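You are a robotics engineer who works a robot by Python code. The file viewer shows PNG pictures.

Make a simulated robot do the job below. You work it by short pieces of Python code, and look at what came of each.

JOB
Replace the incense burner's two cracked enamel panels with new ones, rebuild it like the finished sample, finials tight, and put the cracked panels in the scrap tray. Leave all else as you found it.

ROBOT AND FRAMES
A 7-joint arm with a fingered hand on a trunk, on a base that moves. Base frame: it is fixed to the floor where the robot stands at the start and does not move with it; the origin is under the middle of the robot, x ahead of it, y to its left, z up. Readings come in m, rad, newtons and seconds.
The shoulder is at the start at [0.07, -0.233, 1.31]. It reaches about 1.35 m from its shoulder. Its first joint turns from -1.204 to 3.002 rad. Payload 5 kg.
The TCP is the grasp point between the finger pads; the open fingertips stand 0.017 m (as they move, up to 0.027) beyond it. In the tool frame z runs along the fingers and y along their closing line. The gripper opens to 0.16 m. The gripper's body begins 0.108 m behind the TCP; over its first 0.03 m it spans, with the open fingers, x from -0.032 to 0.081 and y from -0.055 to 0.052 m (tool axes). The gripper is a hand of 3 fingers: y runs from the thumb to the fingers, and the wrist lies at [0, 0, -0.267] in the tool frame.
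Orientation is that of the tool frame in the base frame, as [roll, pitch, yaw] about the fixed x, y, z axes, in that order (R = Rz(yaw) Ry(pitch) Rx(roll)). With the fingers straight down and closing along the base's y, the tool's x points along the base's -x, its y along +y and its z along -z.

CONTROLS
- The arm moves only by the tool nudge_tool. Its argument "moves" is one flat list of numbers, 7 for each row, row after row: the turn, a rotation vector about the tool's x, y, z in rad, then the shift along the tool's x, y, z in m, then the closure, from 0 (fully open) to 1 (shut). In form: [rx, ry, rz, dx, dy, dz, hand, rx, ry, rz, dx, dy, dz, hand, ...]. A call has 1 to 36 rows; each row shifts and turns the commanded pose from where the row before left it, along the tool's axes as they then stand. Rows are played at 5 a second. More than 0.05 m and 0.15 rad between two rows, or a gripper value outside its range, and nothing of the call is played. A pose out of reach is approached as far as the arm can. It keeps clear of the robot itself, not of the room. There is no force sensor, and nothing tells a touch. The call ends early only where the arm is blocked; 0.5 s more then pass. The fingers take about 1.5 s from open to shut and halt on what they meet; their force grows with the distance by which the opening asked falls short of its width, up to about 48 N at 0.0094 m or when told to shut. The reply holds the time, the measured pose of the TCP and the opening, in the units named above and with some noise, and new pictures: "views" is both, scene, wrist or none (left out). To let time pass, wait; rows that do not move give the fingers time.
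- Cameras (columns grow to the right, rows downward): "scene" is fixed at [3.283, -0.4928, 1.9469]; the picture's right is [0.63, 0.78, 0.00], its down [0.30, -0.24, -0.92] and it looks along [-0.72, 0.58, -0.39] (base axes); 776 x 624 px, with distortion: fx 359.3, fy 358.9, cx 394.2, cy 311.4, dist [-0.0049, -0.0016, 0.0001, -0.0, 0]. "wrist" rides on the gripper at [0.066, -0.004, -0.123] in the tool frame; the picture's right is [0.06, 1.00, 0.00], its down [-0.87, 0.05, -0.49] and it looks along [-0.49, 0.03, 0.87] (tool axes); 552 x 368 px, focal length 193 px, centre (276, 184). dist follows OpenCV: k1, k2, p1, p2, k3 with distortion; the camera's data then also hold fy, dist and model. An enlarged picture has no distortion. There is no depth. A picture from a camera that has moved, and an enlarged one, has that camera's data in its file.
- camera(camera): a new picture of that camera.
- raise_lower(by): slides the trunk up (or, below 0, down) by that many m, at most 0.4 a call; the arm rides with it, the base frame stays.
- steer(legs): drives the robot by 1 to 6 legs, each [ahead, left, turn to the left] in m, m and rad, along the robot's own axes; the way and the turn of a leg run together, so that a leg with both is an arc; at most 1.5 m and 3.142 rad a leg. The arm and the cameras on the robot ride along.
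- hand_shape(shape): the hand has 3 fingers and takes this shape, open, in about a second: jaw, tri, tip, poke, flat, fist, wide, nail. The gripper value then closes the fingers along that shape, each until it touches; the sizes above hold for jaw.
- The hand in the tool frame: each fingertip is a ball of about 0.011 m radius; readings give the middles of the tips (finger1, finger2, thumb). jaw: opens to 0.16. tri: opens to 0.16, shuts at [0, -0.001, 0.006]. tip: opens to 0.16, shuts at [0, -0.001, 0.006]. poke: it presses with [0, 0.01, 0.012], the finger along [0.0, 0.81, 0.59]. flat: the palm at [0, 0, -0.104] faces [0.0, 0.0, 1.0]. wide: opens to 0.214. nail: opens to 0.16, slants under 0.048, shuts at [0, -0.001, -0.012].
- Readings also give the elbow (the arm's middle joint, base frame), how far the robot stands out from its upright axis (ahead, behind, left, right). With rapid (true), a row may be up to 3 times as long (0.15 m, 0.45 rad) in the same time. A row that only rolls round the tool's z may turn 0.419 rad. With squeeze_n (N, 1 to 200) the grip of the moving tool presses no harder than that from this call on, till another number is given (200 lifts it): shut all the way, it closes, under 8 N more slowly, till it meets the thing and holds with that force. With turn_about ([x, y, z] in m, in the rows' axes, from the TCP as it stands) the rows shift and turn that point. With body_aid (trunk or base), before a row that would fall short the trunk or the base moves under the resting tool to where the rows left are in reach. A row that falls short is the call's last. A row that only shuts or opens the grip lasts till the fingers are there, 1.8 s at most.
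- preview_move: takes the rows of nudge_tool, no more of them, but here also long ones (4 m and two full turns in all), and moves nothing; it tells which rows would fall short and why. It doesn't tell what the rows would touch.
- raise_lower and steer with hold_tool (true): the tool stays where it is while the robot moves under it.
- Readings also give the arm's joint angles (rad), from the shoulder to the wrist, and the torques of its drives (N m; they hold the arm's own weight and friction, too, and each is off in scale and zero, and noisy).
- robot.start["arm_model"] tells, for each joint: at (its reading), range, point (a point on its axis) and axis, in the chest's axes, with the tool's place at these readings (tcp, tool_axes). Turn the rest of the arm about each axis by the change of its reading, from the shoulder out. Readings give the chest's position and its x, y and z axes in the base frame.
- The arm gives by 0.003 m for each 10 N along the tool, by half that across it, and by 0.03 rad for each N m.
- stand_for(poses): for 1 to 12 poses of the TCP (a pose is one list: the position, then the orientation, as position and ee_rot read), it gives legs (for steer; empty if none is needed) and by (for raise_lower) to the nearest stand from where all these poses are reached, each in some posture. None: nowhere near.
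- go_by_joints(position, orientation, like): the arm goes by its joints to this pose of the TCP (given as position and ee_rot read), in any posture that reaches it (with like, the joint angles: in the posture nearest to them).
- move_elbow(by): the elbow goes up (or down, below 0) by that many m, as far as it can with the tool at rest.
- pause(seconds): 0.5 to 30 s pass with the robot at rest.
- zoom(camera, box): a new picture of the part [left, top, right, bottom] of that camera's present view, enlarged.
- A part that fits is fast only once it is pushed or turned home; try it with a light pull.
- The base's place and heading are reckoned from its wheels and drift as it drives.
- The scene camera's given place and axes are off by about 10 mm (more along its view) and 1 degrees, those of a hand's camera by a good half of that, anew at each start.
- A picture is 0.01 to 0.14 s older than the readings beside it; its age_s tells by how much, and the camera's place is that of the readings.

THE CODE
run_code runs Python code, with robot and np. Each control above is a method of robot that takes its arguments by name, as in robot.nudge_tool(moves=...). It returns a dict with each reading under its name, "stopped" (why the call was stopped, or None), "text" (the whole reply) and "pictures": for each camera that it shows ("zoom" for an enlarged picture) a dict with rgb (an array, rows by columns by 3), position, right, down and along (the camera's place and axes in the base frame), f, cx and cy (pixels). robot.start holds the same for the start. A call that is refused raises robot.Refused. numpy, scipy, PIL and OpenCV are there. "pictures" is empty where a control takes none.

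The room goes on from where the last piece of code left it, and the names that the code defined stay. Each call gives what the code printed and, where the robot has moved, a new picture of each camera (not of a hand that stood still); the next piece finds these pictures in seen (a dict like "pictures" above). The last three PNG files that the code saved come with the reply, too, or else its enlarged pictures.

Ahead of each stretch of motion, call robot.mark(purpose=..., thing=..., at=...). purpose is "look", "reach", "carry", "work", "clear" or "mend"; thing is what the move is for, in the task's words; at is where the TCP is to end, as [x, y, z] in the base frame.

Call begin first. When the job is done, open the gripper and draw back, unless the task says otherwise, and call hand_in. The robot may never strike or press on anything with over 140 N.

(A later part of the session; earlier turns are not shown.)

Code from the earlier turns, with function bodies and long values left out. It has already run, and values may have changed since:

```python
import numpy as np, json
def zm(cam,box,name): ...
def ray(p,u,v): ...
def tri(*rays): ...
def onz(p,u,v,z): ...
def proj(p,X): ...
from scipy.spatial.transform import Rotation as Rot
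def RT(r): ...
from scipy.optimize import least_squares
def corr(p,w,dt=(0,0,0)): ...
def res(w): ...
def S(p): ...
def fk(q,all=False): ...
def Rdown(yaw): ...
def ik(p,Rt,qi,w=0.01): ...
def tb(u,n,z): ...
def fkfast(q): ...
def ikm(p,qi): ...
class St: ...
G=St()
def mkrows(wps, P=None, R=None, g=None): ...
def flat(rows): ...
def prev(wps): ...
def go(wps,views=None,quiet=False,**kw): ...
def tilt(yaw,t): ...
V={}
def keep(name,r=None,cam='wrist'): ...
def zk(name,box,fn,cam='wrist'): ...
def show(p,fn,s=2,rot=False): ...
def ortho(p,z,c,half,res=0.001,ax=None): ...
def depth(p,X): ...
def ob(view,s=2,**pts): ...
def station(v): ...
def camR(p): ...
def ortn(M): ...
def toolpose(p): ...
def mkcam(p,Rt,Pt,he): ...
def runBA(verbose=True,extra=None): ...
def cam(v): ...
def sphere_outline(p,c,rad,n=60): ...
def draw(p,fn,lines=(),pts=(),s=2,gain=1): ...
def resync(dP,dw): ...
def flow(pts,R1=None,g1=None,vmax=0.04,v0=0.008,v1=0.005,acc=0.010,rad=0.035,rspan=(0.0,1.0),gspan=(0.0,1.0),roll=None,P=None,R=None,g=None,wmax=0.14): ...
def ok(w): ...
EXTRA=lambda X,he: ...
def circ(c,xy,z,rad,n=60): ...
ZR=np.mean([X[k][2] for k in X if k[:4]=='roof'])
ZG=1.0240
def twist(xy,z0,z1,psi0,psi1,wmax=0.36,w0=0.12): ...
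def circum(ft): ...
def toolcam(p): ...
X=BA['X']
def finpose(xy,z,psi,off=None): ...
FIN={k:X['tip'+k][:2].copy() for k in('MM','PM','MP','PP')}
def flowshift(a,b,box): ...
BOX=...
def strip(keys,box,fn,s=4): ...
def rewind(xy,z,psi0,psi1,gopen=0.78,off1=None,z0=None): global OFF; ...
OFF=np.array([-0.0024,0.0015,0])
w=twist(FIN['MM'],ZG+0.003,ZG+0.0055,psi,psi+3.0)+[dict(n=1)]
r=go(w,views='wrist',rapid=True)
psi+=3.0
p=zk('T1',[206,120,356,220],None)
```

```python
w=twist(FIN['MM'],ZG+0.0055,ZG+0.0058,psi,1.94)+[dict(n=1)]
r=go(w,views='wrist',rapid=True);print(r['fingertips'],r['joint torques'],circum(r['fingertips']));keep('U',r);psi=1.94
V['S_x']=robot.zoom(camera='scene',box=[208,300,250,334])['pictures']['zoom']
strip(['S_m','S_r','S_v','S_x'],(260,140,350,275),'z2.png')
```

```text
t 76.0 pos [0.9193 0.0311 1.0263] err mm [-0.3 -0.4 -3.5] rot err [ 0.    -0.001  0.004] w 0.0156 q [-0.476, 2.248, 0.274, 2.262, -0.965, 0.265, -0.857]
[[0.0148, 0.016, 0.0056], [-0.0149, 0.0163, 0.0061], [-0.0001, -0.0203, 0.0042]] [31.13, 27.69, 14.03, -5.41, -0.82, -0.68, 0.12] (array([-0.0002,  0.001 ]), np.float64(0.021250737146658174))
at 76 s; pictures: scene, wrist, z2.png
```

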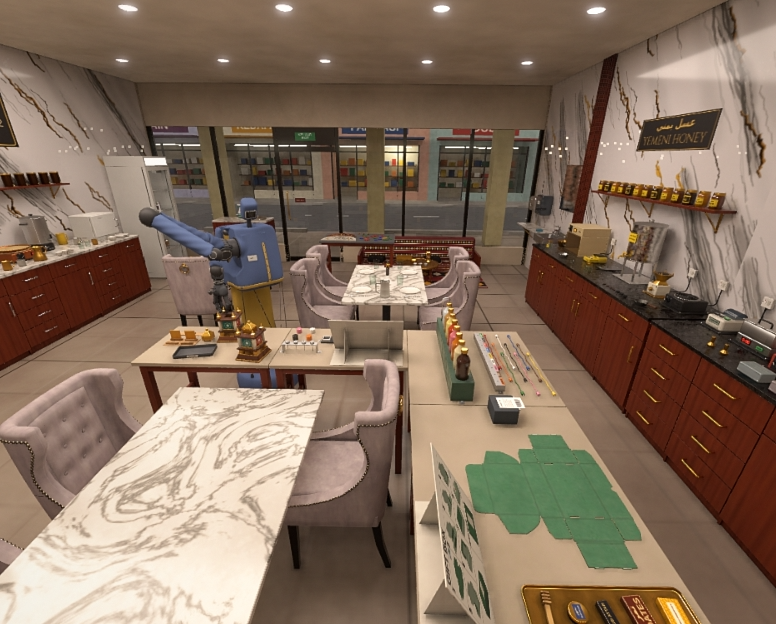

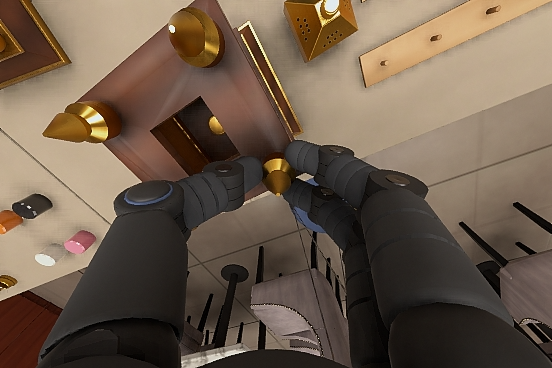

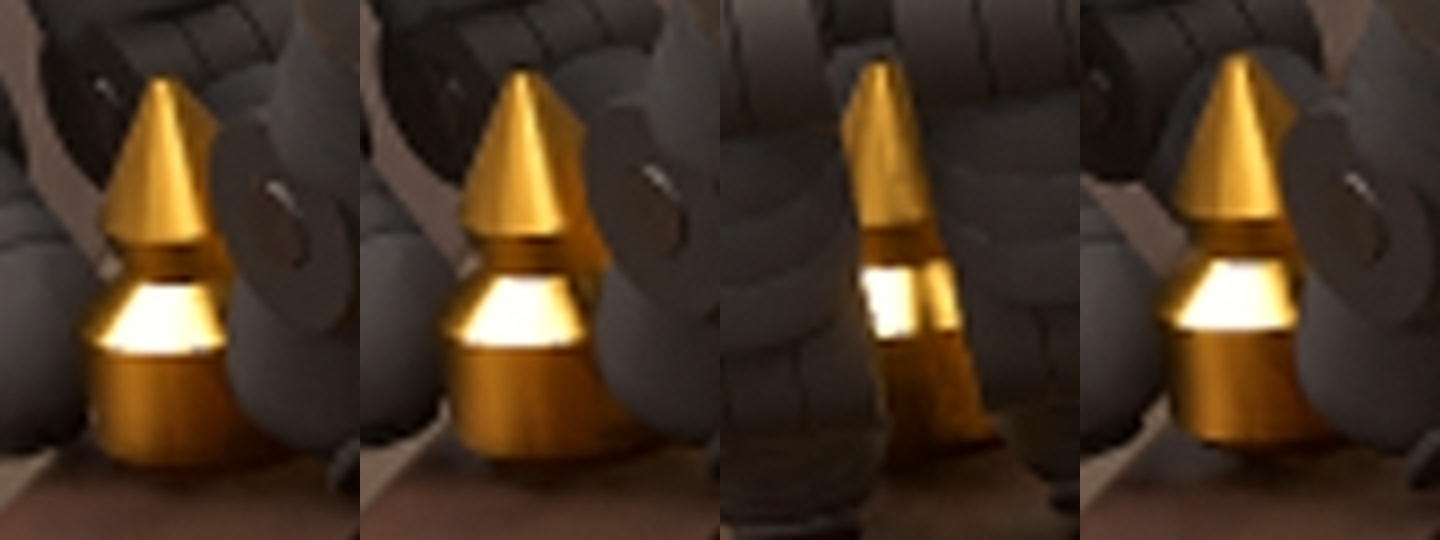

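```python
w=twist(FIN['MM'],ZG+0.0058,ZG+0.0060,psi,3.95)+[dict(n=1)]
r=go(w,views='wrist',rapid=True);print(r['fingertips'],r['joint torques'],circum(r['fingertips']));keep('W',r);psi=3.95
V['S_y']=robot.zoom(camera='scene',box=[208,300,250,334])['pictures']['zoom']
strip(['S_s','S_u','S_y'],(250,120,370,285),'z2.png')
```

```text
t 78.0 pos [0.917  0.0315 1.0267] err mm [-0.6 -0.9 -3.3] rot err [0.    0.002 0.004] w 0.0159 q [-0.44, 2.332, 0.176, 2.269, -0.852, 0.283, -2.85]
[[0.0149, 0.015, 0.0058], [-0.0149, 0.0148, 0.0059], [0.0, -0.021, 0.0057]] [31.47, 26.67, 12.78, -8.56, -0.63, -0.97, 0.25] (array([0.0001, 0.    ]), np.float64(0.021042436829429287))
at 78 s; pictures: scene, wrist, z2.png
```

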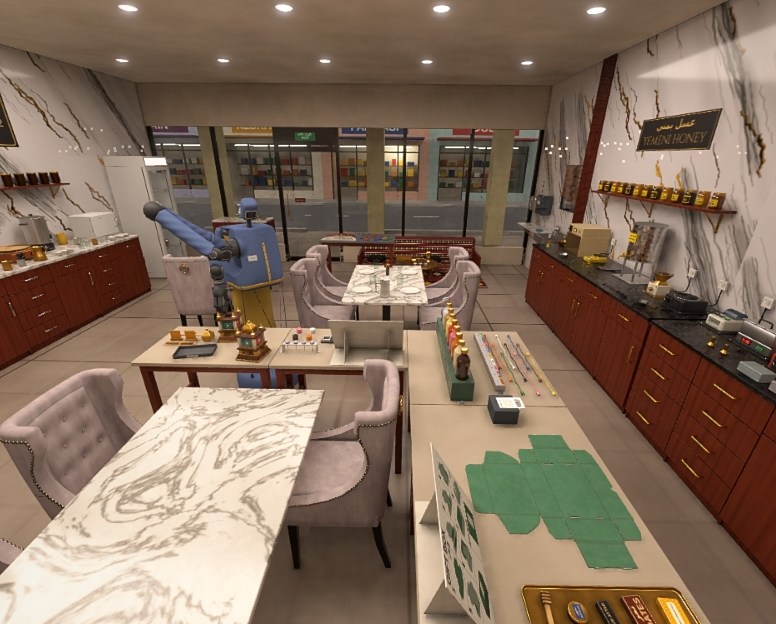

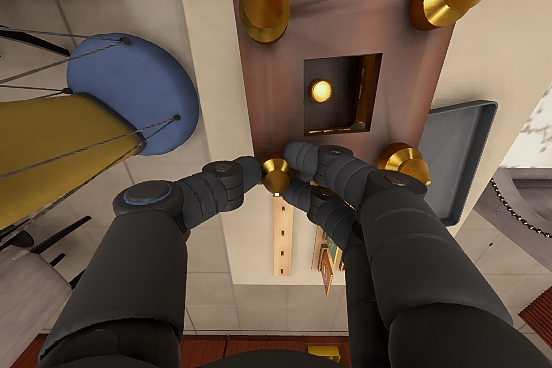

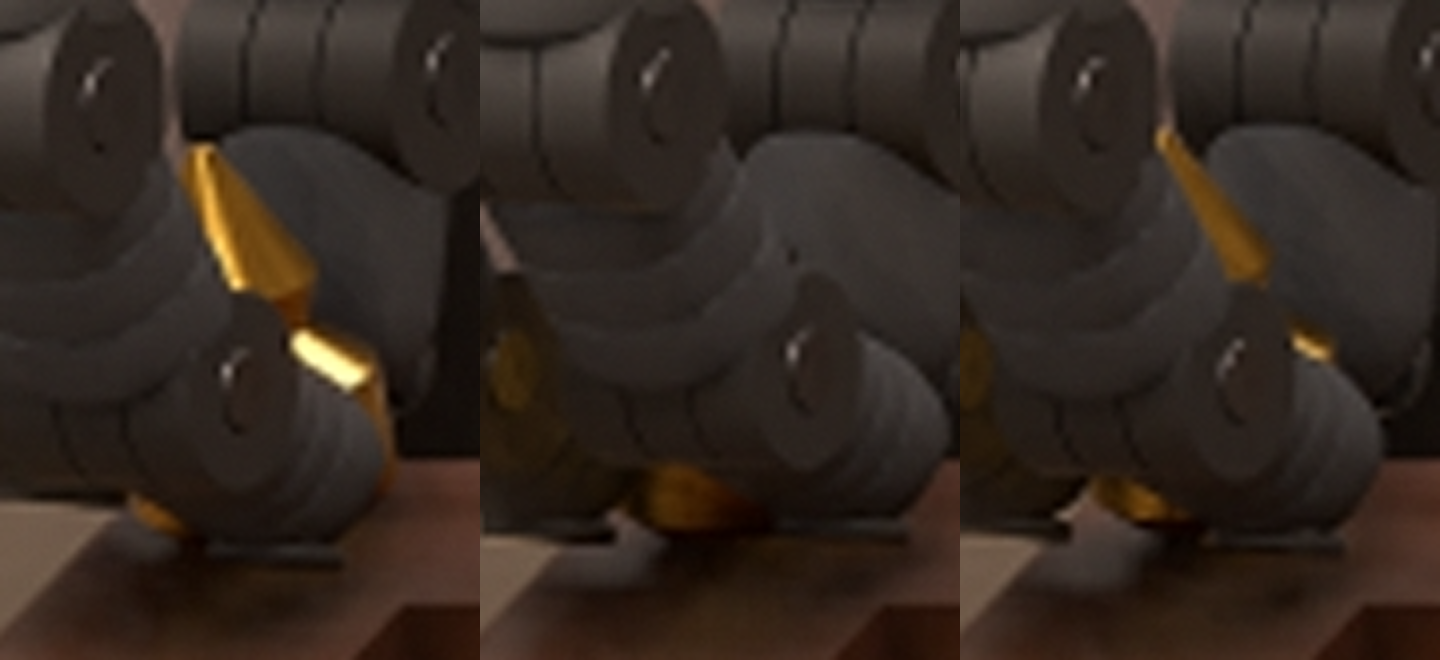

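```python
def szoom(name):
    V[name]=robot.zoom(camera='scene',box=[208,300,250,334])['pictures']['zoom'];return V[name]
psi=-1.8
r=rewind(FIN['MM'],ZG+0.0033,3.95,psi,z0=ZG+0.0045)
szoom('S_z0')
r=go([dict(g=1.0,n=1)],squeeze_n=15);print(r['fingertips'],r['joint torques'],circum(r['fingertips']))
w=twist(FIN['MM'],ZG+0.004,ZG+0.0062,psi,1.94)+[dict(n=1)]
r=go(w,views='wrist',rapid=True);print(r['fingertips'],r['joint torques'],circum(r['fingertips']));keep('Y',r);psi=1.94
szoom('S_z1')
strip(['S_r','S_x','S_z0','S_z1'],(260,130,350,275),'z2.png')
```

```text
t 82.6 pos [0.9172 0.0309 1.0266] err mm [ 0.1 -1.  -0.7] rot err [-0.002  0.001 -0.005] w 0.0353 q [-0.55, 2.133, 0.435, 2.26, -1.127, 0.241, 2.873]
t 84.1 pos [0.9168 0.0313 1.0267] err mm [-0.3 -0.6 -0.6] rot err [-0.001 -0.    -0.001] w 0.0185 q [-0.55, 2.133, 0.433, 2.26, -1.127, 0.239, 2.868]
[[0.0155, 0.0172, 0.0051], [-0.0147, 0.0145, 0.0062], [0.0005, -0.0244, 0.0031]] [26.02, 26.38, 13.52, -2.6, -0.51, 0.14, 0.08] (array([ 0.0019, -0.0014]), np.float64(0.023029068729444616))
t 86.9 pos [0.9181 0.0311 1.0284] err mm [-1.5 -0.4 -1.8] rot err [-0.     0.003  0.001] w 0.0159 q [-0.478, 2.244, 0.279, 2.262, -0.972, 0.265, -0.855]
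[[0.0151, 0.0154, 0.0055], [-0.0147, 0.0145, 0.0062], [0.0008, -0.0216, 0.0039]] [31.34, 28.21, 13.23, -7.94, -0.8, -1.29, 0.62] (array([ 0.0007, -0.0003]), np.float64(0.021317929354236154))
at 87 s; pictures: scene, wrist, z2.png
```

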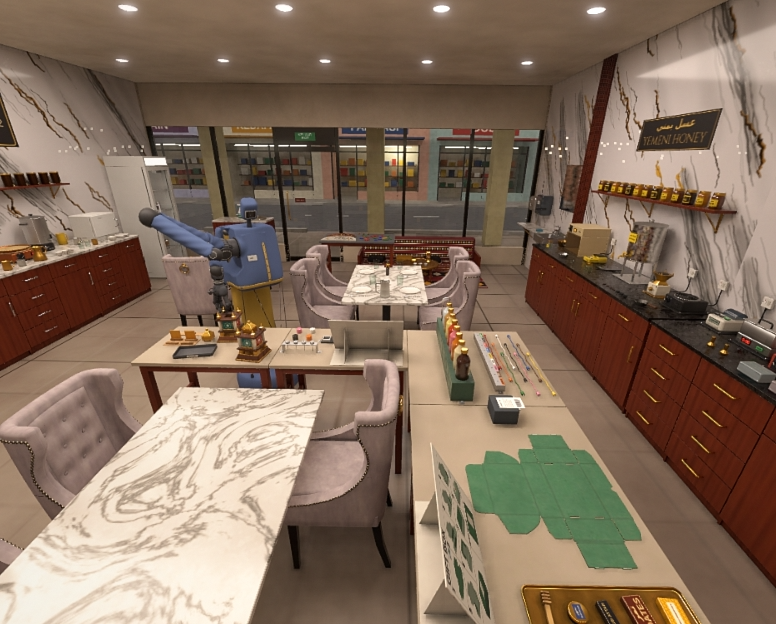

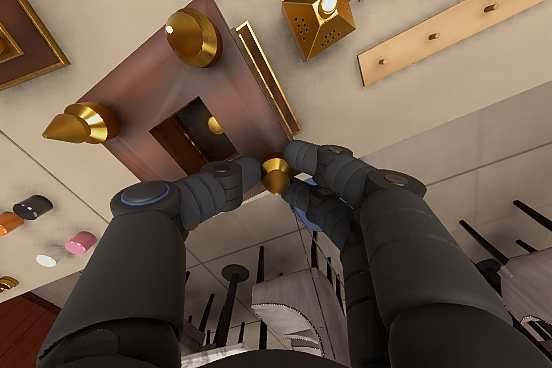

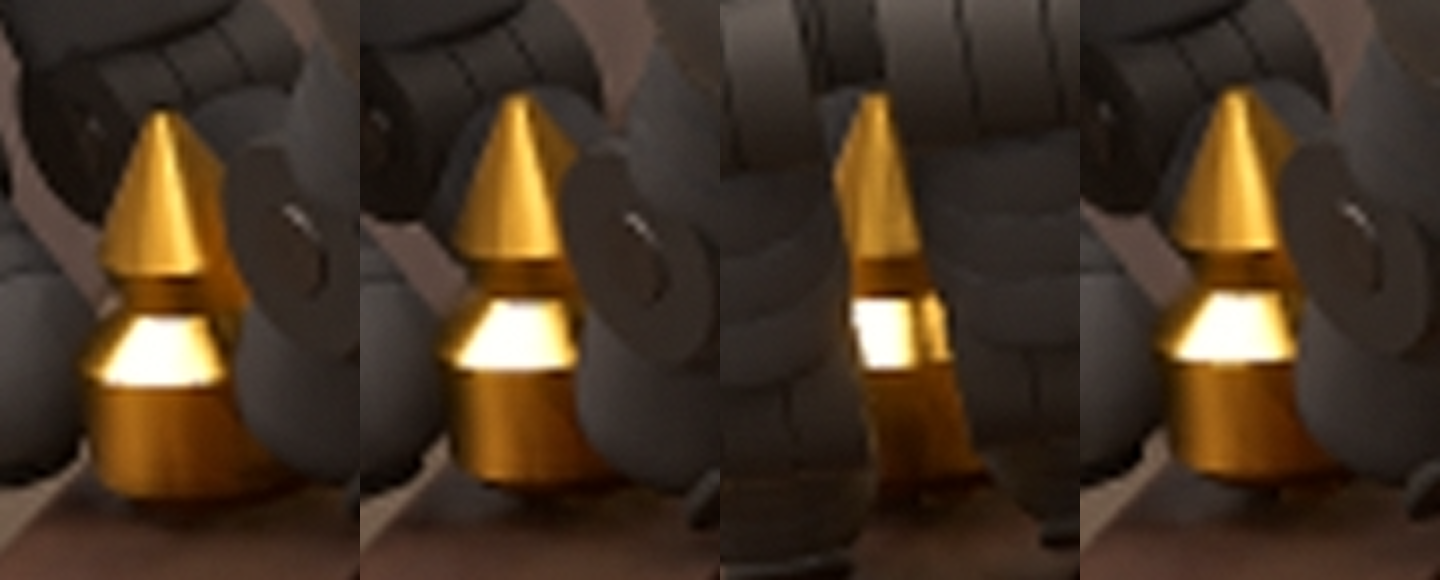

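```python
B2={k:v for k,v in BOX.items() if k!='tipMM'}
for k in('S_r','S_t','S_v','S_x','S_y','S_z0','S_z1'):
    print(k,[tuple(float(a) for a in flowshift(V['S_m'],V[k],b)[:2]) for b in B2.values()])
for a,b in(('S_m','S_r'),('S_r','S_x'),('S_x','S_z1')):
    print(a,b,flowshift(V[a],V[b],(283,160,312,250)))
```

```text
S_r [(0.02, 0.0), (-0.03, 0.01), (-0.01, 0.04), (-0.08, 0.13), (-0.0, -0.01)]
S_t [(-0.31, -0.0), (0.09, -0.02), (0.0, 0.07), (-0.09, 0.15), (0.01, 0.02)]
S_v [(-0.28, 0.0), (-0.14, 0.14), (-0.01, 0.08), (-0.11, 0.17), (0.01, 0.02)]
S_x [(-0.01, 0.07), (-0.09, 0.13), (-0.03, 0.09), (-0.1, 0.18), (-0.01, -0.0)]
S_y [(-0.33, 0.02), (0.04, 0.02), (-0.05, 0.09), (-0.13, 0.2), (-0.05, -0.03)]
S_z0 [(-0.33, 0.01), (-0.19, 0.17), (-0.05, 0.09), (-0.17, 0.2), (-0.05, -0.03)]
S_z1 [(-0.08, 0.08), (-0.13, 0.15), (-0.07, 0.1), (-0.15, 0.21), (-0.07, -0.03)]
S_m S_r (np.float64(-0.36), np.float64(-1.66), 0.99)
S_r S_x (np.float64(-0.75), np.float64(-4.03), 0.99)
S_x S_z1 (np.float64(-0.55), np.float64(-2.01), 0.99)
at 87 s; pictures: none, as the robot has not moved
```

```python
w=twist(FIN['MM'],ZG+0.0062,ZG+0.0066,psi,3.95)+[dict(n=1)]
r=go(w,views='wrist',rapid=True);print(r['fingertips'],r['joint torques'],circum(r['fingertips']));keep('Ya',r);psi=3.95
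szoom('S_z2')
strip(['S_s','S_y','S_z2'],(250,110,370,285),'z2.png')
print(flowshift(V['S_y'],V['S_z2'],(250,120,370,260)))
```

```text
t 89.2 pos [0.9178 0.0325 1.0307] err mm [0.2 0.1 0.1] rot err [ 0.     0.002 -0.001] w 0.0149 q [-0.438, 2.332, 0.18, 2.267, -0.855, 0.288, -2.847]
[[0.0151, 0.0154, 0.0055], [-0.0158, 0.0136, 0.0064], [-0.0003, -0.0224, 0.005]] [26.2, 25.43, 12.0, -4.69, -0.17, -0.24, 0.06] (array([ 0.0005, -0.0007]), np.float64(0.021712679114769963))
(np.float64(0.72), np.float64(-4.31), 0.88)
at 89 s; pictures: scene, wrist, z2.png
```

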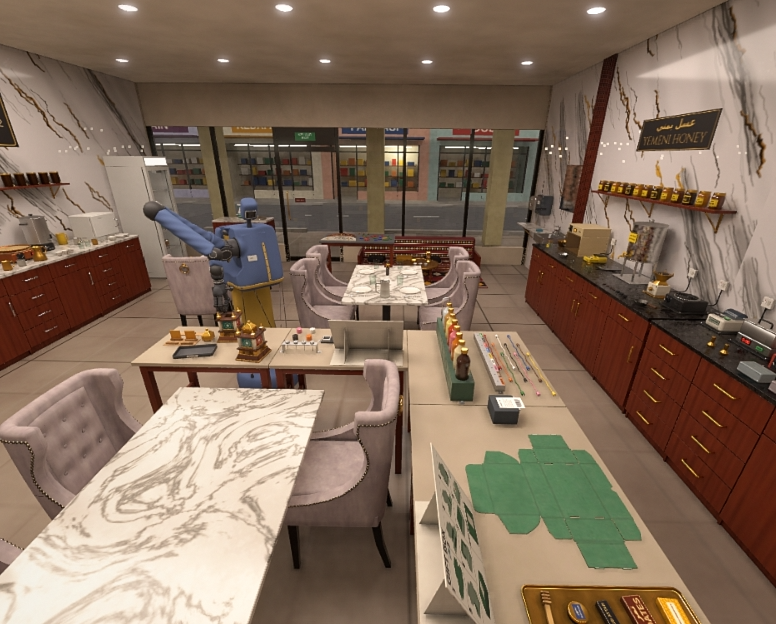

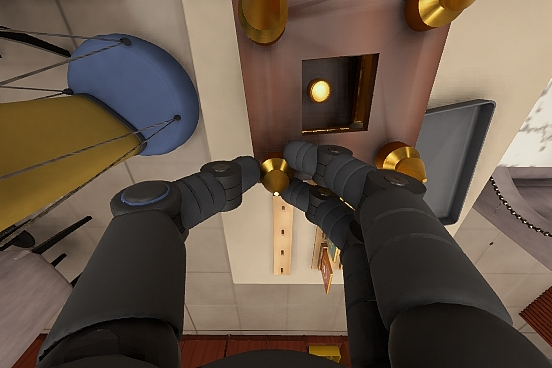

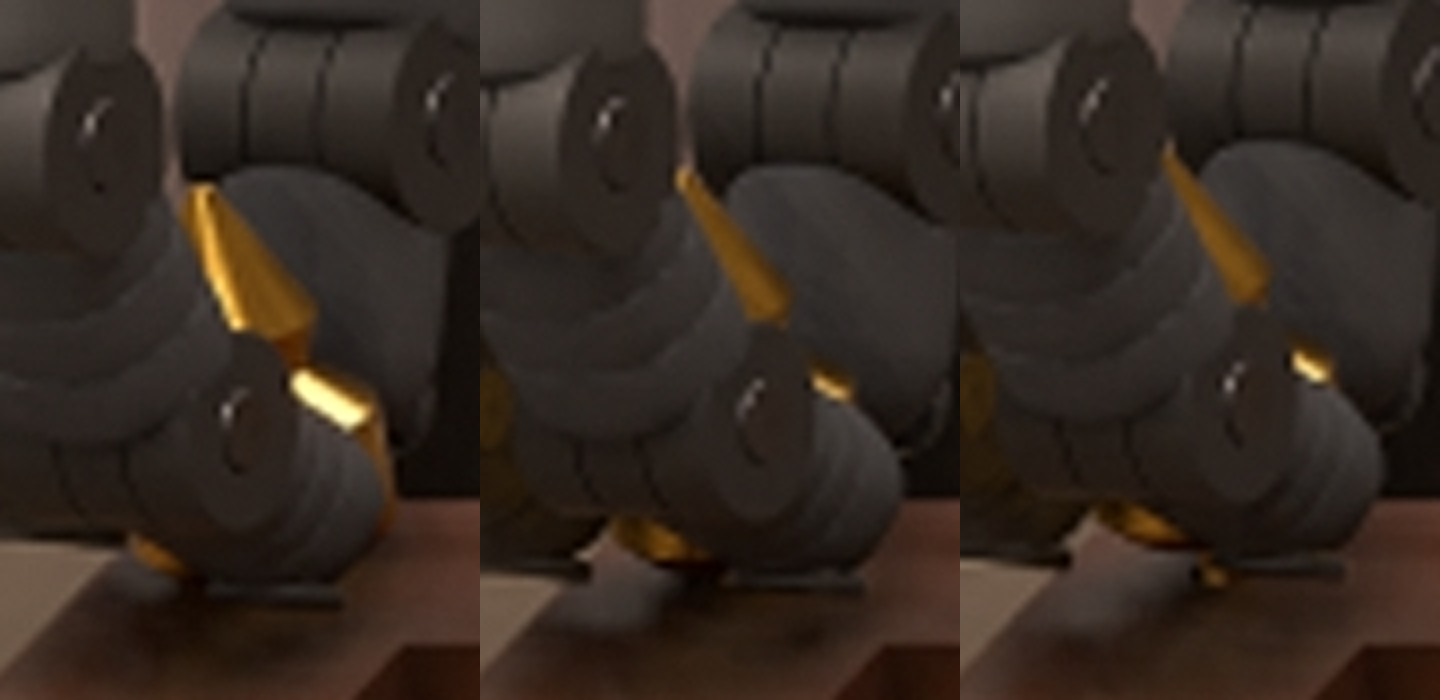

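```python
PEG={i:X['peg%d'%i][:2].copy() for i in(1,2,3,4)};ZP=0.8558;YT=0.872
OFF=np.array([0.0,0.0003,0])
ph,Rh=finpose(PEG[4],0.935,YT)
robot.mark(purpose='carry',thing='finial',at=[*PEG[4],0.874])
w=flow([[G.P[0],G.P[1],1.085],[ph[0],ph[1],1.06],ph],roll=YT-3.95,rad=0.035,rspan=(0.12,0.75),wmax=0.36,v0=0.005,acc=0.008)+[dict(p=ph,R=Rh,n=1),dict(n=2)]
print(len(w),ok(w))
r=go(w,views='wrist',rapid=True,squeeze_n=12);print(r['fingertips'],r['joint torques'],circum(r['fingertips']));keep('Pa',r)
show(zk('Pa1',[206,100,356,200],None),'z0.png');show(zk('Pa2',[120,0,420,200],None),'z1.png')
V['S_pa']=zm('scene',[185,305,245,350],'z2.png')
```

```text
would fall short: row 4, 5, 6, 7, 8, 9, 10, 11, 12, 13, 14, 15, 16, 17, 18, 19 (row 4: joint 2, 7 at its end (1 is at the shoulder); short by 0.018 m and 0.297 rad; another posture of the arm reaches the last pose; with body_aid the robot looks for a place from which the rows are in reach)
fingertips at the last pose, as now bent (base frame): [[0.807, -0.098, 0.928], [0.827, -0.076, 0.928], [0.845, -0.11, 0.929]]
18 False
t 91.3 pos [0.9103 0.0227 1.0725] err mm [ 82.4 118.6 137.5] rot err [-0.005  0.002 -3.044] w 0.0166 q [-0.312, 2.515, -0.009, 2.278, -0.649, 0.393, -3.0]
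[[0.0147, 0.0142, 0.0054], [-0.0158, 0.0136, 0.0064], [0.0, -0.0212, 0.004]] [25.46, 21.87, 8.88, -7.16, -0.02, -0.08, 0.12] (array([-0.0003, -0.0003]), np.float64(0.02086596359285206))
at 91 s; pictures: scene, wrist, z0.png, z1.png, z2.png
```

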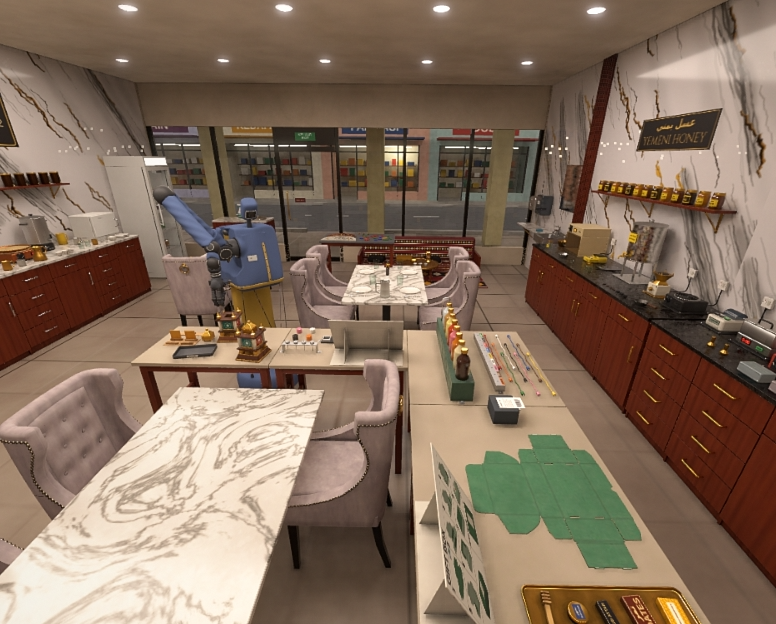

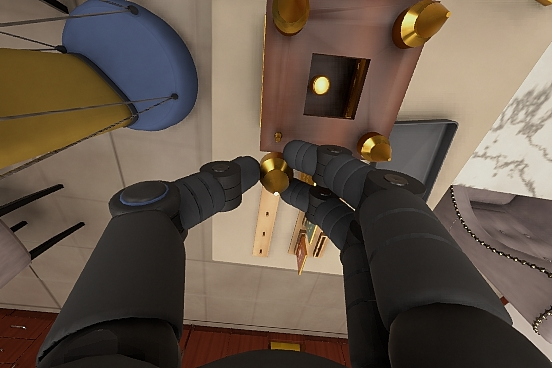

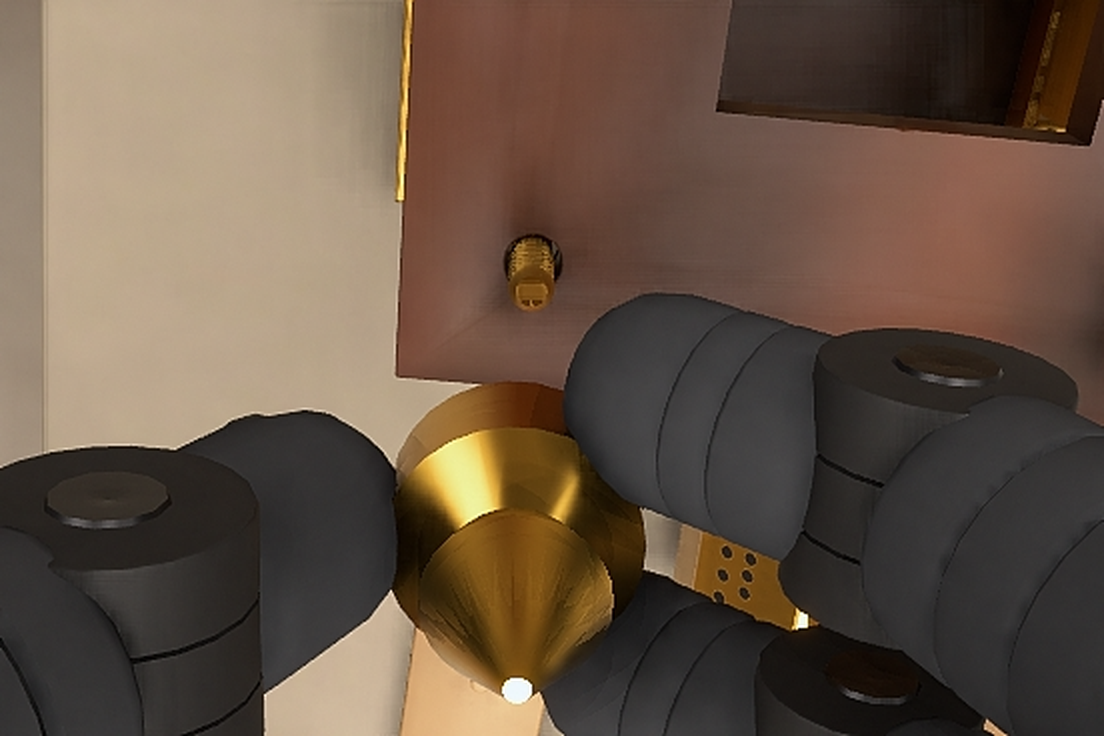

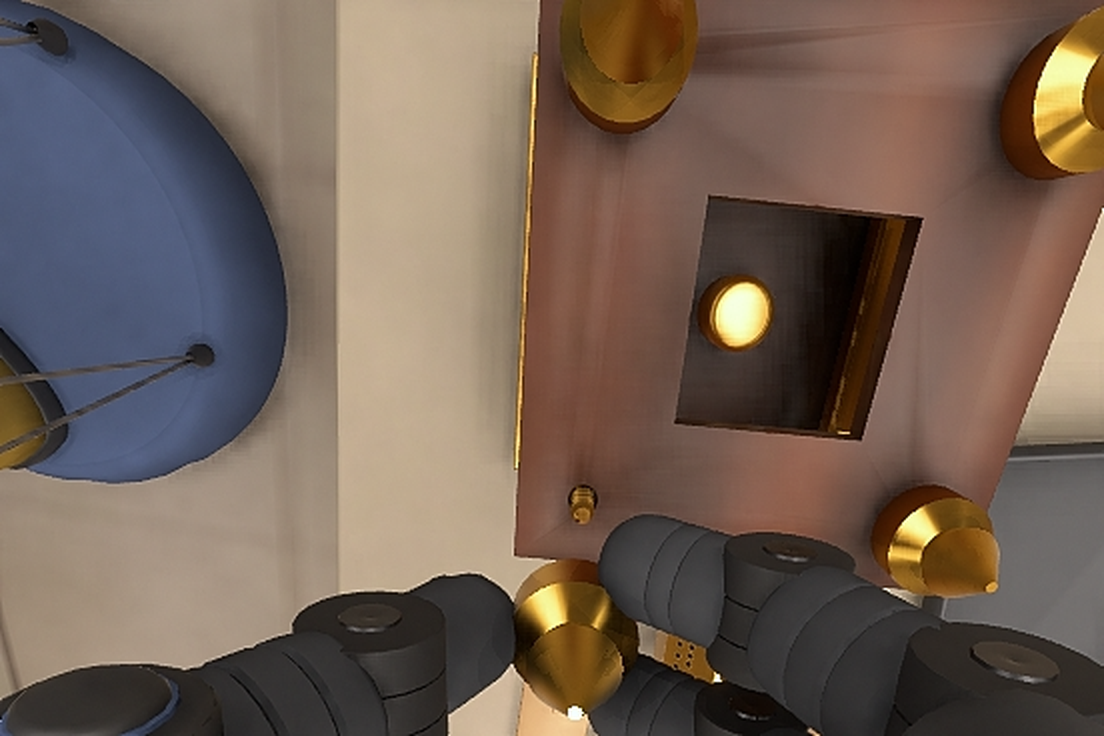

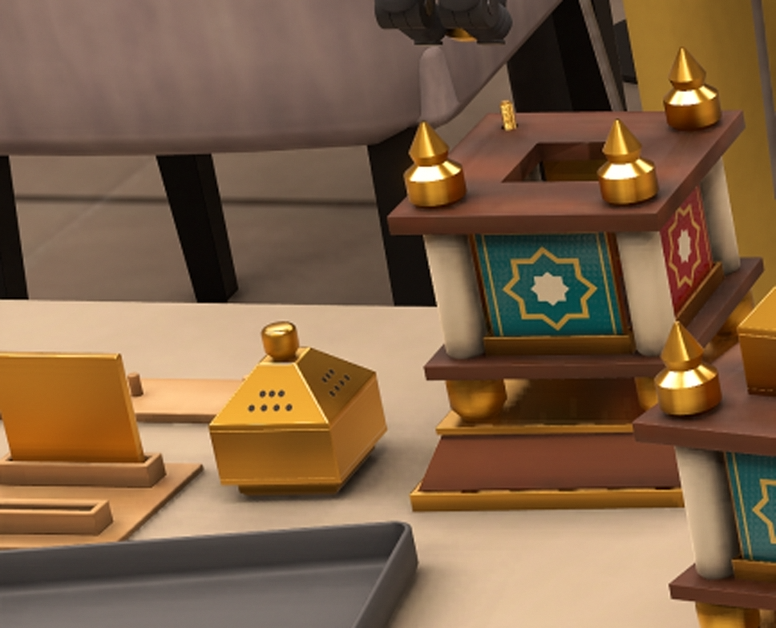

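```python
print(r['text'])
x=robot.preview_move(moves=[0,0,0,0,0,0,1.0]);print(x['text'])
Rm,Pm=RT(r);print([Pm+Rm@np.array(t) for t in r['fingertips']])
print(np.arctan2(-Rm[1,0],-Rm[0,0])%(2*np.pi))
```

```text
t: 91.3
position: [0.9103, 0.0227, 1.0725]
ee_rot: [-3.138, 0.001, 0.97]
gripper_width: 0.0166
shape: jaw
fingertips: [[0.0147, 0.0142, 0.0054], [-0.0158, 0.0136, 0.0064], [0.0, -0.0212, 0.004]]
joint angles: [-0.312, 2.515, -0.009, 2.278, -0.649, 0.393, -3.0]
joint torques: [25.46, 21.87, 8.88, -7.16, -0.02, -0.08, 0.12]
elbow: [0.6137, -0.1115, 1.7313]
out of reach, approached as far as the arm can: row 4 (row 4: joint 7 at its end (1 is at the shoulder); short by 0.018 m and 0.297 rad)
joints allow a turn about the tool's z of: [5.934, 0.0]
trunk travel left (down, up): [-0.699, 0.241]
robot x, y, heading: [0.3355, 0.44, 0.059]
stands out: [0.618, 0.28, 0.28, 0.667]
chest position: [0.3431, 0.4311, 1.3079]
chest axes: [[0.9986, 0.0533, -0.0029], [-0.0533, 0.9986, 0.0048], [0.0031, -0.0046, 1.0]]
every row is in reach
fingertips at the last pose, as now bent (base frame): [[0.931, 0.028, 1.068], [0.914, 0.003, 1.068], [0.893, 0.036, 1.07]]
[array([0.9303, 0.0268, 1.067 ]), array([0.9126, 0.002 , 1.0661]), array([0.8928, 0.0347, 1.0686])]
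4.111592653589793
at 91 s; pictures: scene, wrist
```

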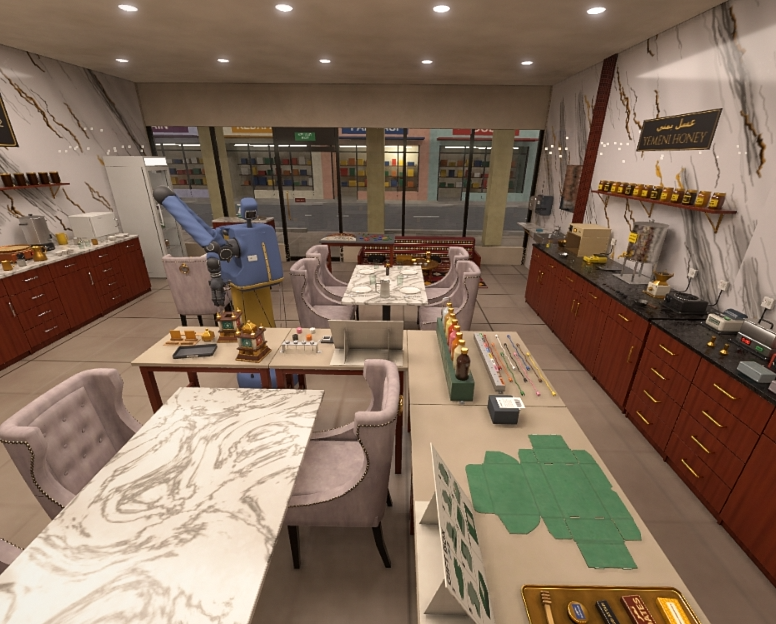

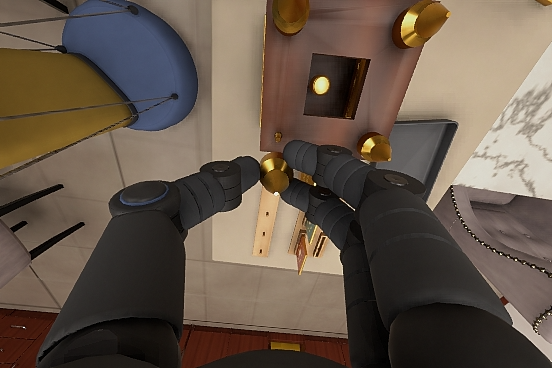

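```python
def sync(K=10):
    rng=np.random.default_rng(1);D=[]
    for i in range(K):
        rv=rng.normal(size=3);rv*=rng.uniform(0.5,2.5)/np.linalg.norm(rv);d=rng.normal(size=3);d*=rng.uniform(0.1,0.8)/np.linalg.norm(d)
        x=robot.preview_move(moves=[*map(float,rv),*map(float,d),float(G.g)]);D.append((rv,d,np.array(x['fingertips at the last pose, as now bent (base frame)'])))
    Rm,Pm=RT(G.last)
    def f(x):
        R=Rot.from_rotvec(x[3:6]).as_matrix()@Rm;t=x[6:].reshape(3,3)
        return np.concatenate([((x[:3]+R@d)+t@(R@Rot.from_rotvec(rv).as_matrix()).T-o).ravel() for rv,d,o in D])
    s=least_squares(f,np.r_[Pm,0,0,0,np.ravel(G.last['fingertips'])])
    R=Rot.from_rotvec(s.x[3:6]).as_matrix()@Rm
    print('sync rms mm',round(np.sqrt(np.mean(s.fun**2))*1000,2),'P',s.x[:3],'vs reading',(s.x[:3]-Pm)*1000,s.x[3:6],'vs track',(s.x[:3]-G.P)*1000,'tips',s.x[6:])
    if np.sqrt(np.mean(s.fun**2))<0.0008: G.P,G.R=s.x[:3].copy(),R
def psi_of(R): return np.arctan2(-R[1,0],-R[0,0])
_go=go
def go(wps,views=None,quiet=False,check=False,**kw):
    if check and not ok(wps): raise RuntimeError('would fall short')
    r=_go(wps,views=views,quiet=quiet,**kw)
    if 'out of reach' in r['text'] or r['stopped']:
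        print(r['text']);sync();raise RuntimeError('fell short or stopped')
    return r
sync()
```

```text
sync rms mm 0.31 P [0.9112 0.0236 1.0738] vs reading [0.8916 0.9439 1.3294] [-0.0013 -0.0047  0.0011] vs track [ 83.259  119.573  138.8294] tips [ 0.015   0.0141  0.0059 -0.0151  0.0139  0.0061 -0.0001 -0.0221  0.004 ]
at 91 s; pictures: scene, wrist
```

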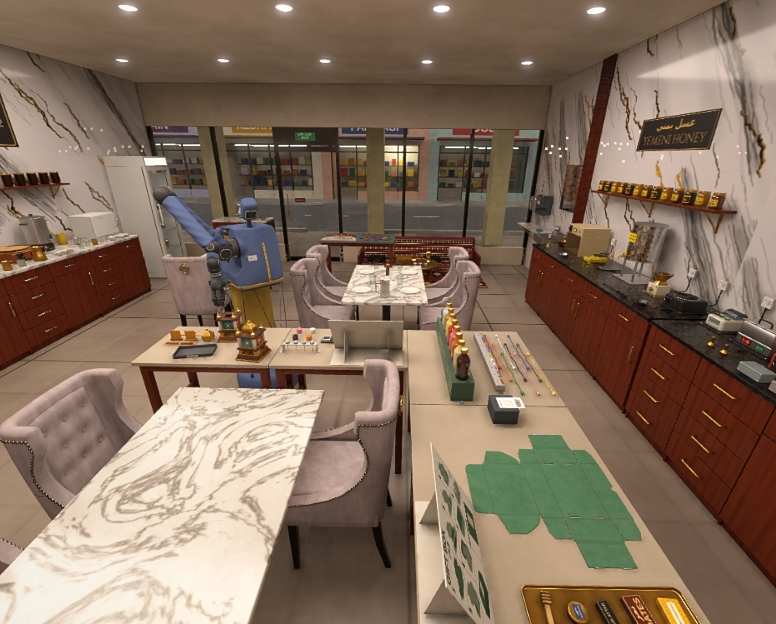

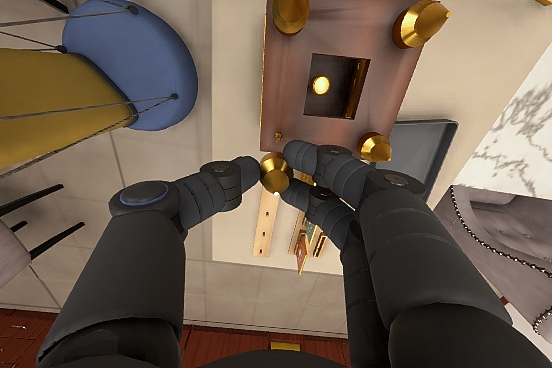

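```python
def Rz(a): return Rot.from_euler('z',a).as_matrix()
_flow=flow
def fl(pts,dpsi,R1,**kw):
    R=kw.get('R',G.R);w=_flow(pts,roll=-dpsi,**kw)
    res=Rot.from_matrix((Rz(dpsi)@R).T@R1).as_rotvec();assert np.linalg.norm(res)<0.3,res
    prevs=0;Rp=R;acc=0
    for i,a in enumerate(w):
        acc+=-Rot.from_matrix(Rp.T@a['R']).as_rotvec()[2];Rp=a['R']
        s_=(i+1)/len(w);a['R']=Rz(acc)@R@Rot.from_rotvec(res*s_).as_matrix()
    w[-1]['R']=R1
    return w
robot.mark(purpose='carry',thing='finial',at=[*PEG[4],0.874])
w=fl([[ph[0],ph[1],1.065],ph],YT-4.112,Rh,rad=0.05,rspan=(0.0,0.75),wmax=0.36,v0=0.005,acc=0.008)+[dict(n=2)]
print(len(w))
r=go(w,views='wrist',rapid=True,squeeze_n=12,check=True);print(r['fingertips'],r['joint torques'],circum(r['fingertips']));keep('Pb',r)
show(zk('Pb1',[206,100,356,200],None),'z0.png');show(zk('Pb2',[120,0,420,200],None),'z1.png')
V['S_pb']=zm('scene',[185,305,235,345],'z2.png')
```

```text
15
t 94.7 pos [ 0.8276 -0.0962  0.9357] err mm [-0.3 -0.3  0.7] rot err [ 0.004  0.001 -0.001] w 0.0166 q [-0.197, 2.005, -0.192, 2.285, -0.995, 0.073, -0.08]
[[0.0147, 0.0142, 0.0054], [-0.0158, 0.0136, 0.0064], [0.0, -0.0212, 0.004]] [17.65, 38.06, 13.81, -1.61, -0.25, 0.25, 0.17] (array([-0.0003, -0.0003]), np.float64(0.02086596359285206))
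at 95 s; pictures: scene, wrist, z0.png, z1.png, z2.png
```

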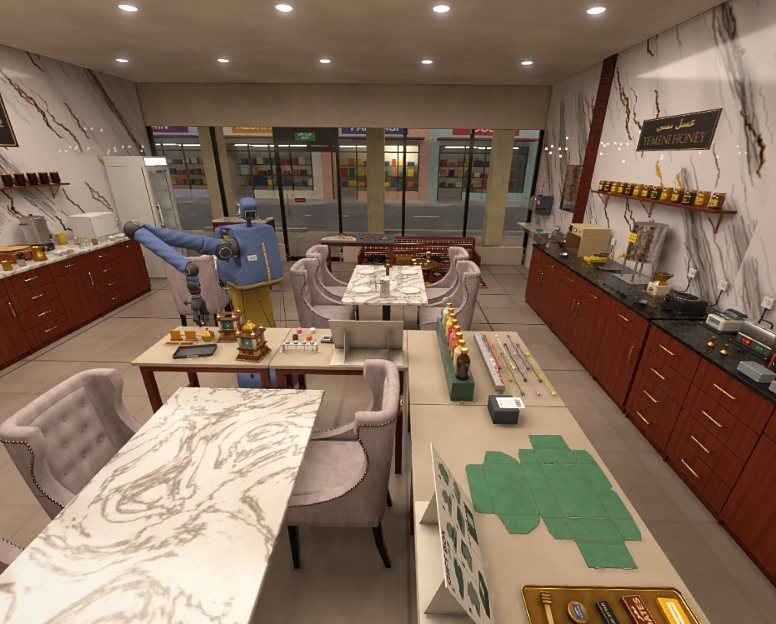

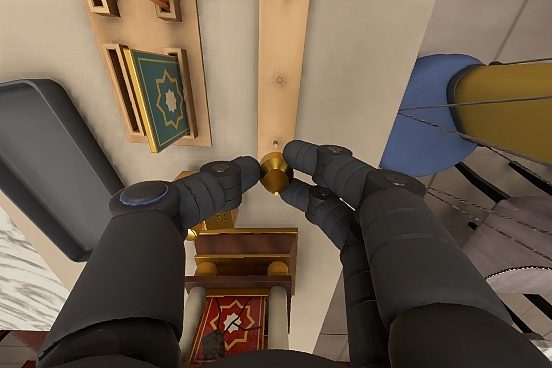

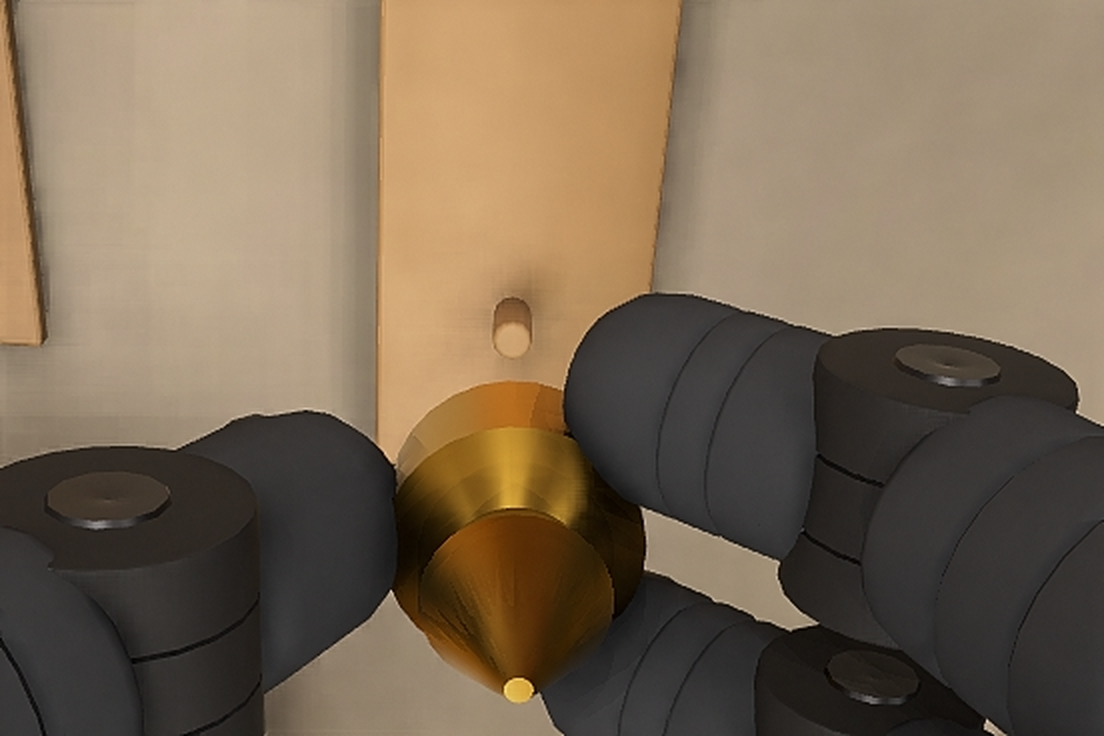

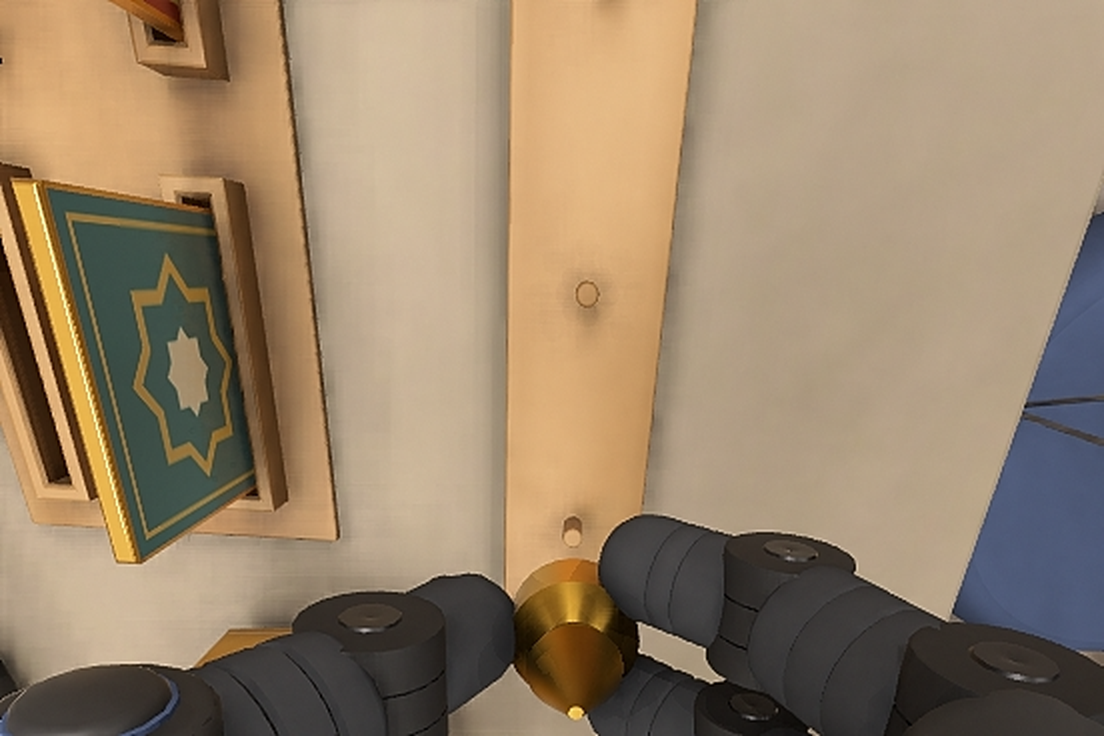

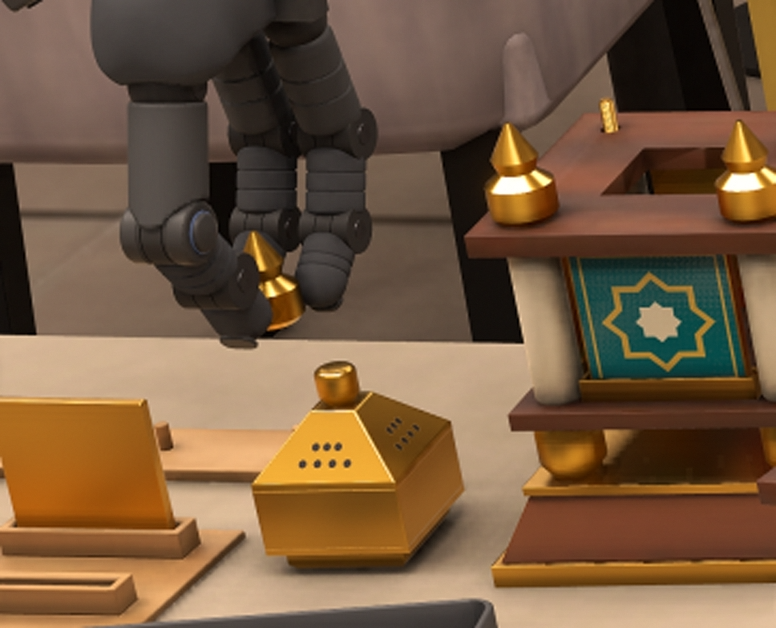

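```python
from scipy.ndimage import map_coordinates, gaussian_filter
def edgefit(p,model,x0,prior,search=(6,3,2),w=0.4):
    """model(x)-> (n,3) points and (n,3) tangents in p's frame; prior(x)-> residuals"""
    img=gaussian_filter(np.sqrt(p['rgb'].astype(float)+4),(0.6,0.6,0));H,W=img.shape[:2];x=np.array(x0,float)
    for sr in search:
        Pt,Tn=model(x);uv=proj(p,Pt);t=proj(p,Pt+Tn*1e-4)-uv;t/=np.linalg.norm(t,axis=1)[:,None];nn=np.c_[-t[:,1],t[:,0]]
        s=np.arange(-sr-1,sr+1.01,0.25);q=uv[:,None,:]+s[None,:,None]*nn[:,None,:]-0.5
        prof=np.stack([map_coordinates(img[...,k],[q[...,1],q[...,0]],order=1,mode='nearest') for k in range(3)],-1)
        g=np.linalg.norm(prof[:,4:]-prof[:,:-4],axis=-1);sc=s[2:-2];j=(g*np.exp(-0.5*(sc/(sr*1.0))**2)).argmax(1)
        off=np.array([ (lambda a,b: (sc[a:b]*g[i,a:b]**4).sum()/((g[i,a:b]**4).sum()+1e-12))(max(0,j[i]-3),j[i]+4) for i in range(len(j))])
        gm=g[np.arange(len(j)),j];good=(gm>0.25)&(uv[:,0]>2)&(uv[:,0]<W-2)&(uv[:,1]>2)&(uv[:,1]<H-2)
        tg_=uv+off[:,None]*nn
        f=lambda x: np.r_[((proj(p,model(x)[0])-tg_)*nn).sum(1)[good]/w,prior(x)]
        so=least_squares(f,x,loss='cauchy',x_scale=1e-3);x=so.x
    e=so.fun[:good.sum()]*w
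    return x,float(np.median(np.abs(e))),tg_[good]
FC=[(0.0035,0.013,[(-55,5)]),(0.0167,0.013,[(-65,12),(80,105)]),(0.0283,0.0093,[(-100,100)]),(0.0426,0.0013,[(-180,170)])]
def finmodel(x,FC=FC,n=14):
    Rm=Rot.from_rotvec([x[3],x[4],0]).as_matrix();P=[];T=[]
    for h,rad,arcs in FC:
        for a0,a1 in arcs:
            a=np.radians(np.linspace(a0,a1,n));P.append(np.c_[rad*np.cos(a),rad*np.sin(a),np.full(n,-h)]);T.append(np.c_[-np.sin(a),np.cos(a),np.zeros(n)])
    return np.vstack(P)@Rm.T+x[:3],np.vstack(T)@Rm.T
def finfit(view,z0=0.018,fn=None,x0=(0,0.0003),sz=0.0007):
    tc=toolcam(V[view])
    x,e,tg_=edgefit(tc,finmodel,[x0[0],x0[1],z0,0,0],lambda x:np.r_[(x[2]-z0)/sz,x[3:]/0.03],search=(8,4,2,2))
    if fn: draw(tc,fn,[proj(tc,finmodel(x,[(h,r_,[(-180,180)])],60)[0]) for h,r_,_ in FC],[],gain=1.3)
    print('finial base in tool mm',(x[:3]*1000).round(2),'tilt',x[3:].round(3),'resid px',round(e,2));return x
# shape check on the seated finial (picture F4), solving the bulb and collar sizes
c=cam('F4');xy=X['tipMM']
def m2(x):
    FCx=[(x[0],x[1],[(-70,70)]),(x[2],x[1],[(-100,100)]),(x[3],x[4],[(-100,100)])]
    P,T=finmodel(np.zeros(5),FCx);Rt=c['tool'][0];Rv=Rdown(psi_of(Rt));return P@Rv.T+[xy[0],xy[1],ZR],T@Rv.T
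xs,e,_=edgefit(c,m2,[0.0035,0.013,0.0167,0.0283,0.0093],lambda x:np.zeros(1),search=(8,4,2));print(xs,e)
FC[0]=(xs[0],xs[1],FC[0][2]);FC[1]=(xs[2],xs[1],FC[1][2]);FC[2]=(xs[3],xs[4],FC[2][2])
xf=finfit('Pb1',fn='z0.png')
c=cam('Pb1');Rt,Pt=c['tool'];print(Pt,G.P)
pg=onz(c,512.5/2,340/2,0.8659);print('peg',pg,'finial',Pt+Rt@xf[:3],'peg in tool',Rt.T@(pg-Pt))
print(onz(cam('Pb2'),587/2,294/2,0.8657),X['peg3'],X['peg4'])
```

```text
[0.0034 0.0129 0.0165 0.0278 0.009 ] 0.19485119586299451
finial base in tool mm [-0.55  0.05 17.55] tilt [ 0.015 -0.024] resid px 0.19
[ 0.827  -0.0965  0.9359] [ 0.8279 -0.0959  0.935 ]
peg [ 0.8283 -0.095   0.8659] finial [ 0.8273 -0.096   0.9183] peg in tool [-0.0019 -0.0003  0.07  ]
[ 0.7895 -0.1417  0.8657] [ 0.7896 -0.1416  0.8656] [ 0.8277 -0.0957  0.866 ]
at 95 s; pictures: z0.png
```

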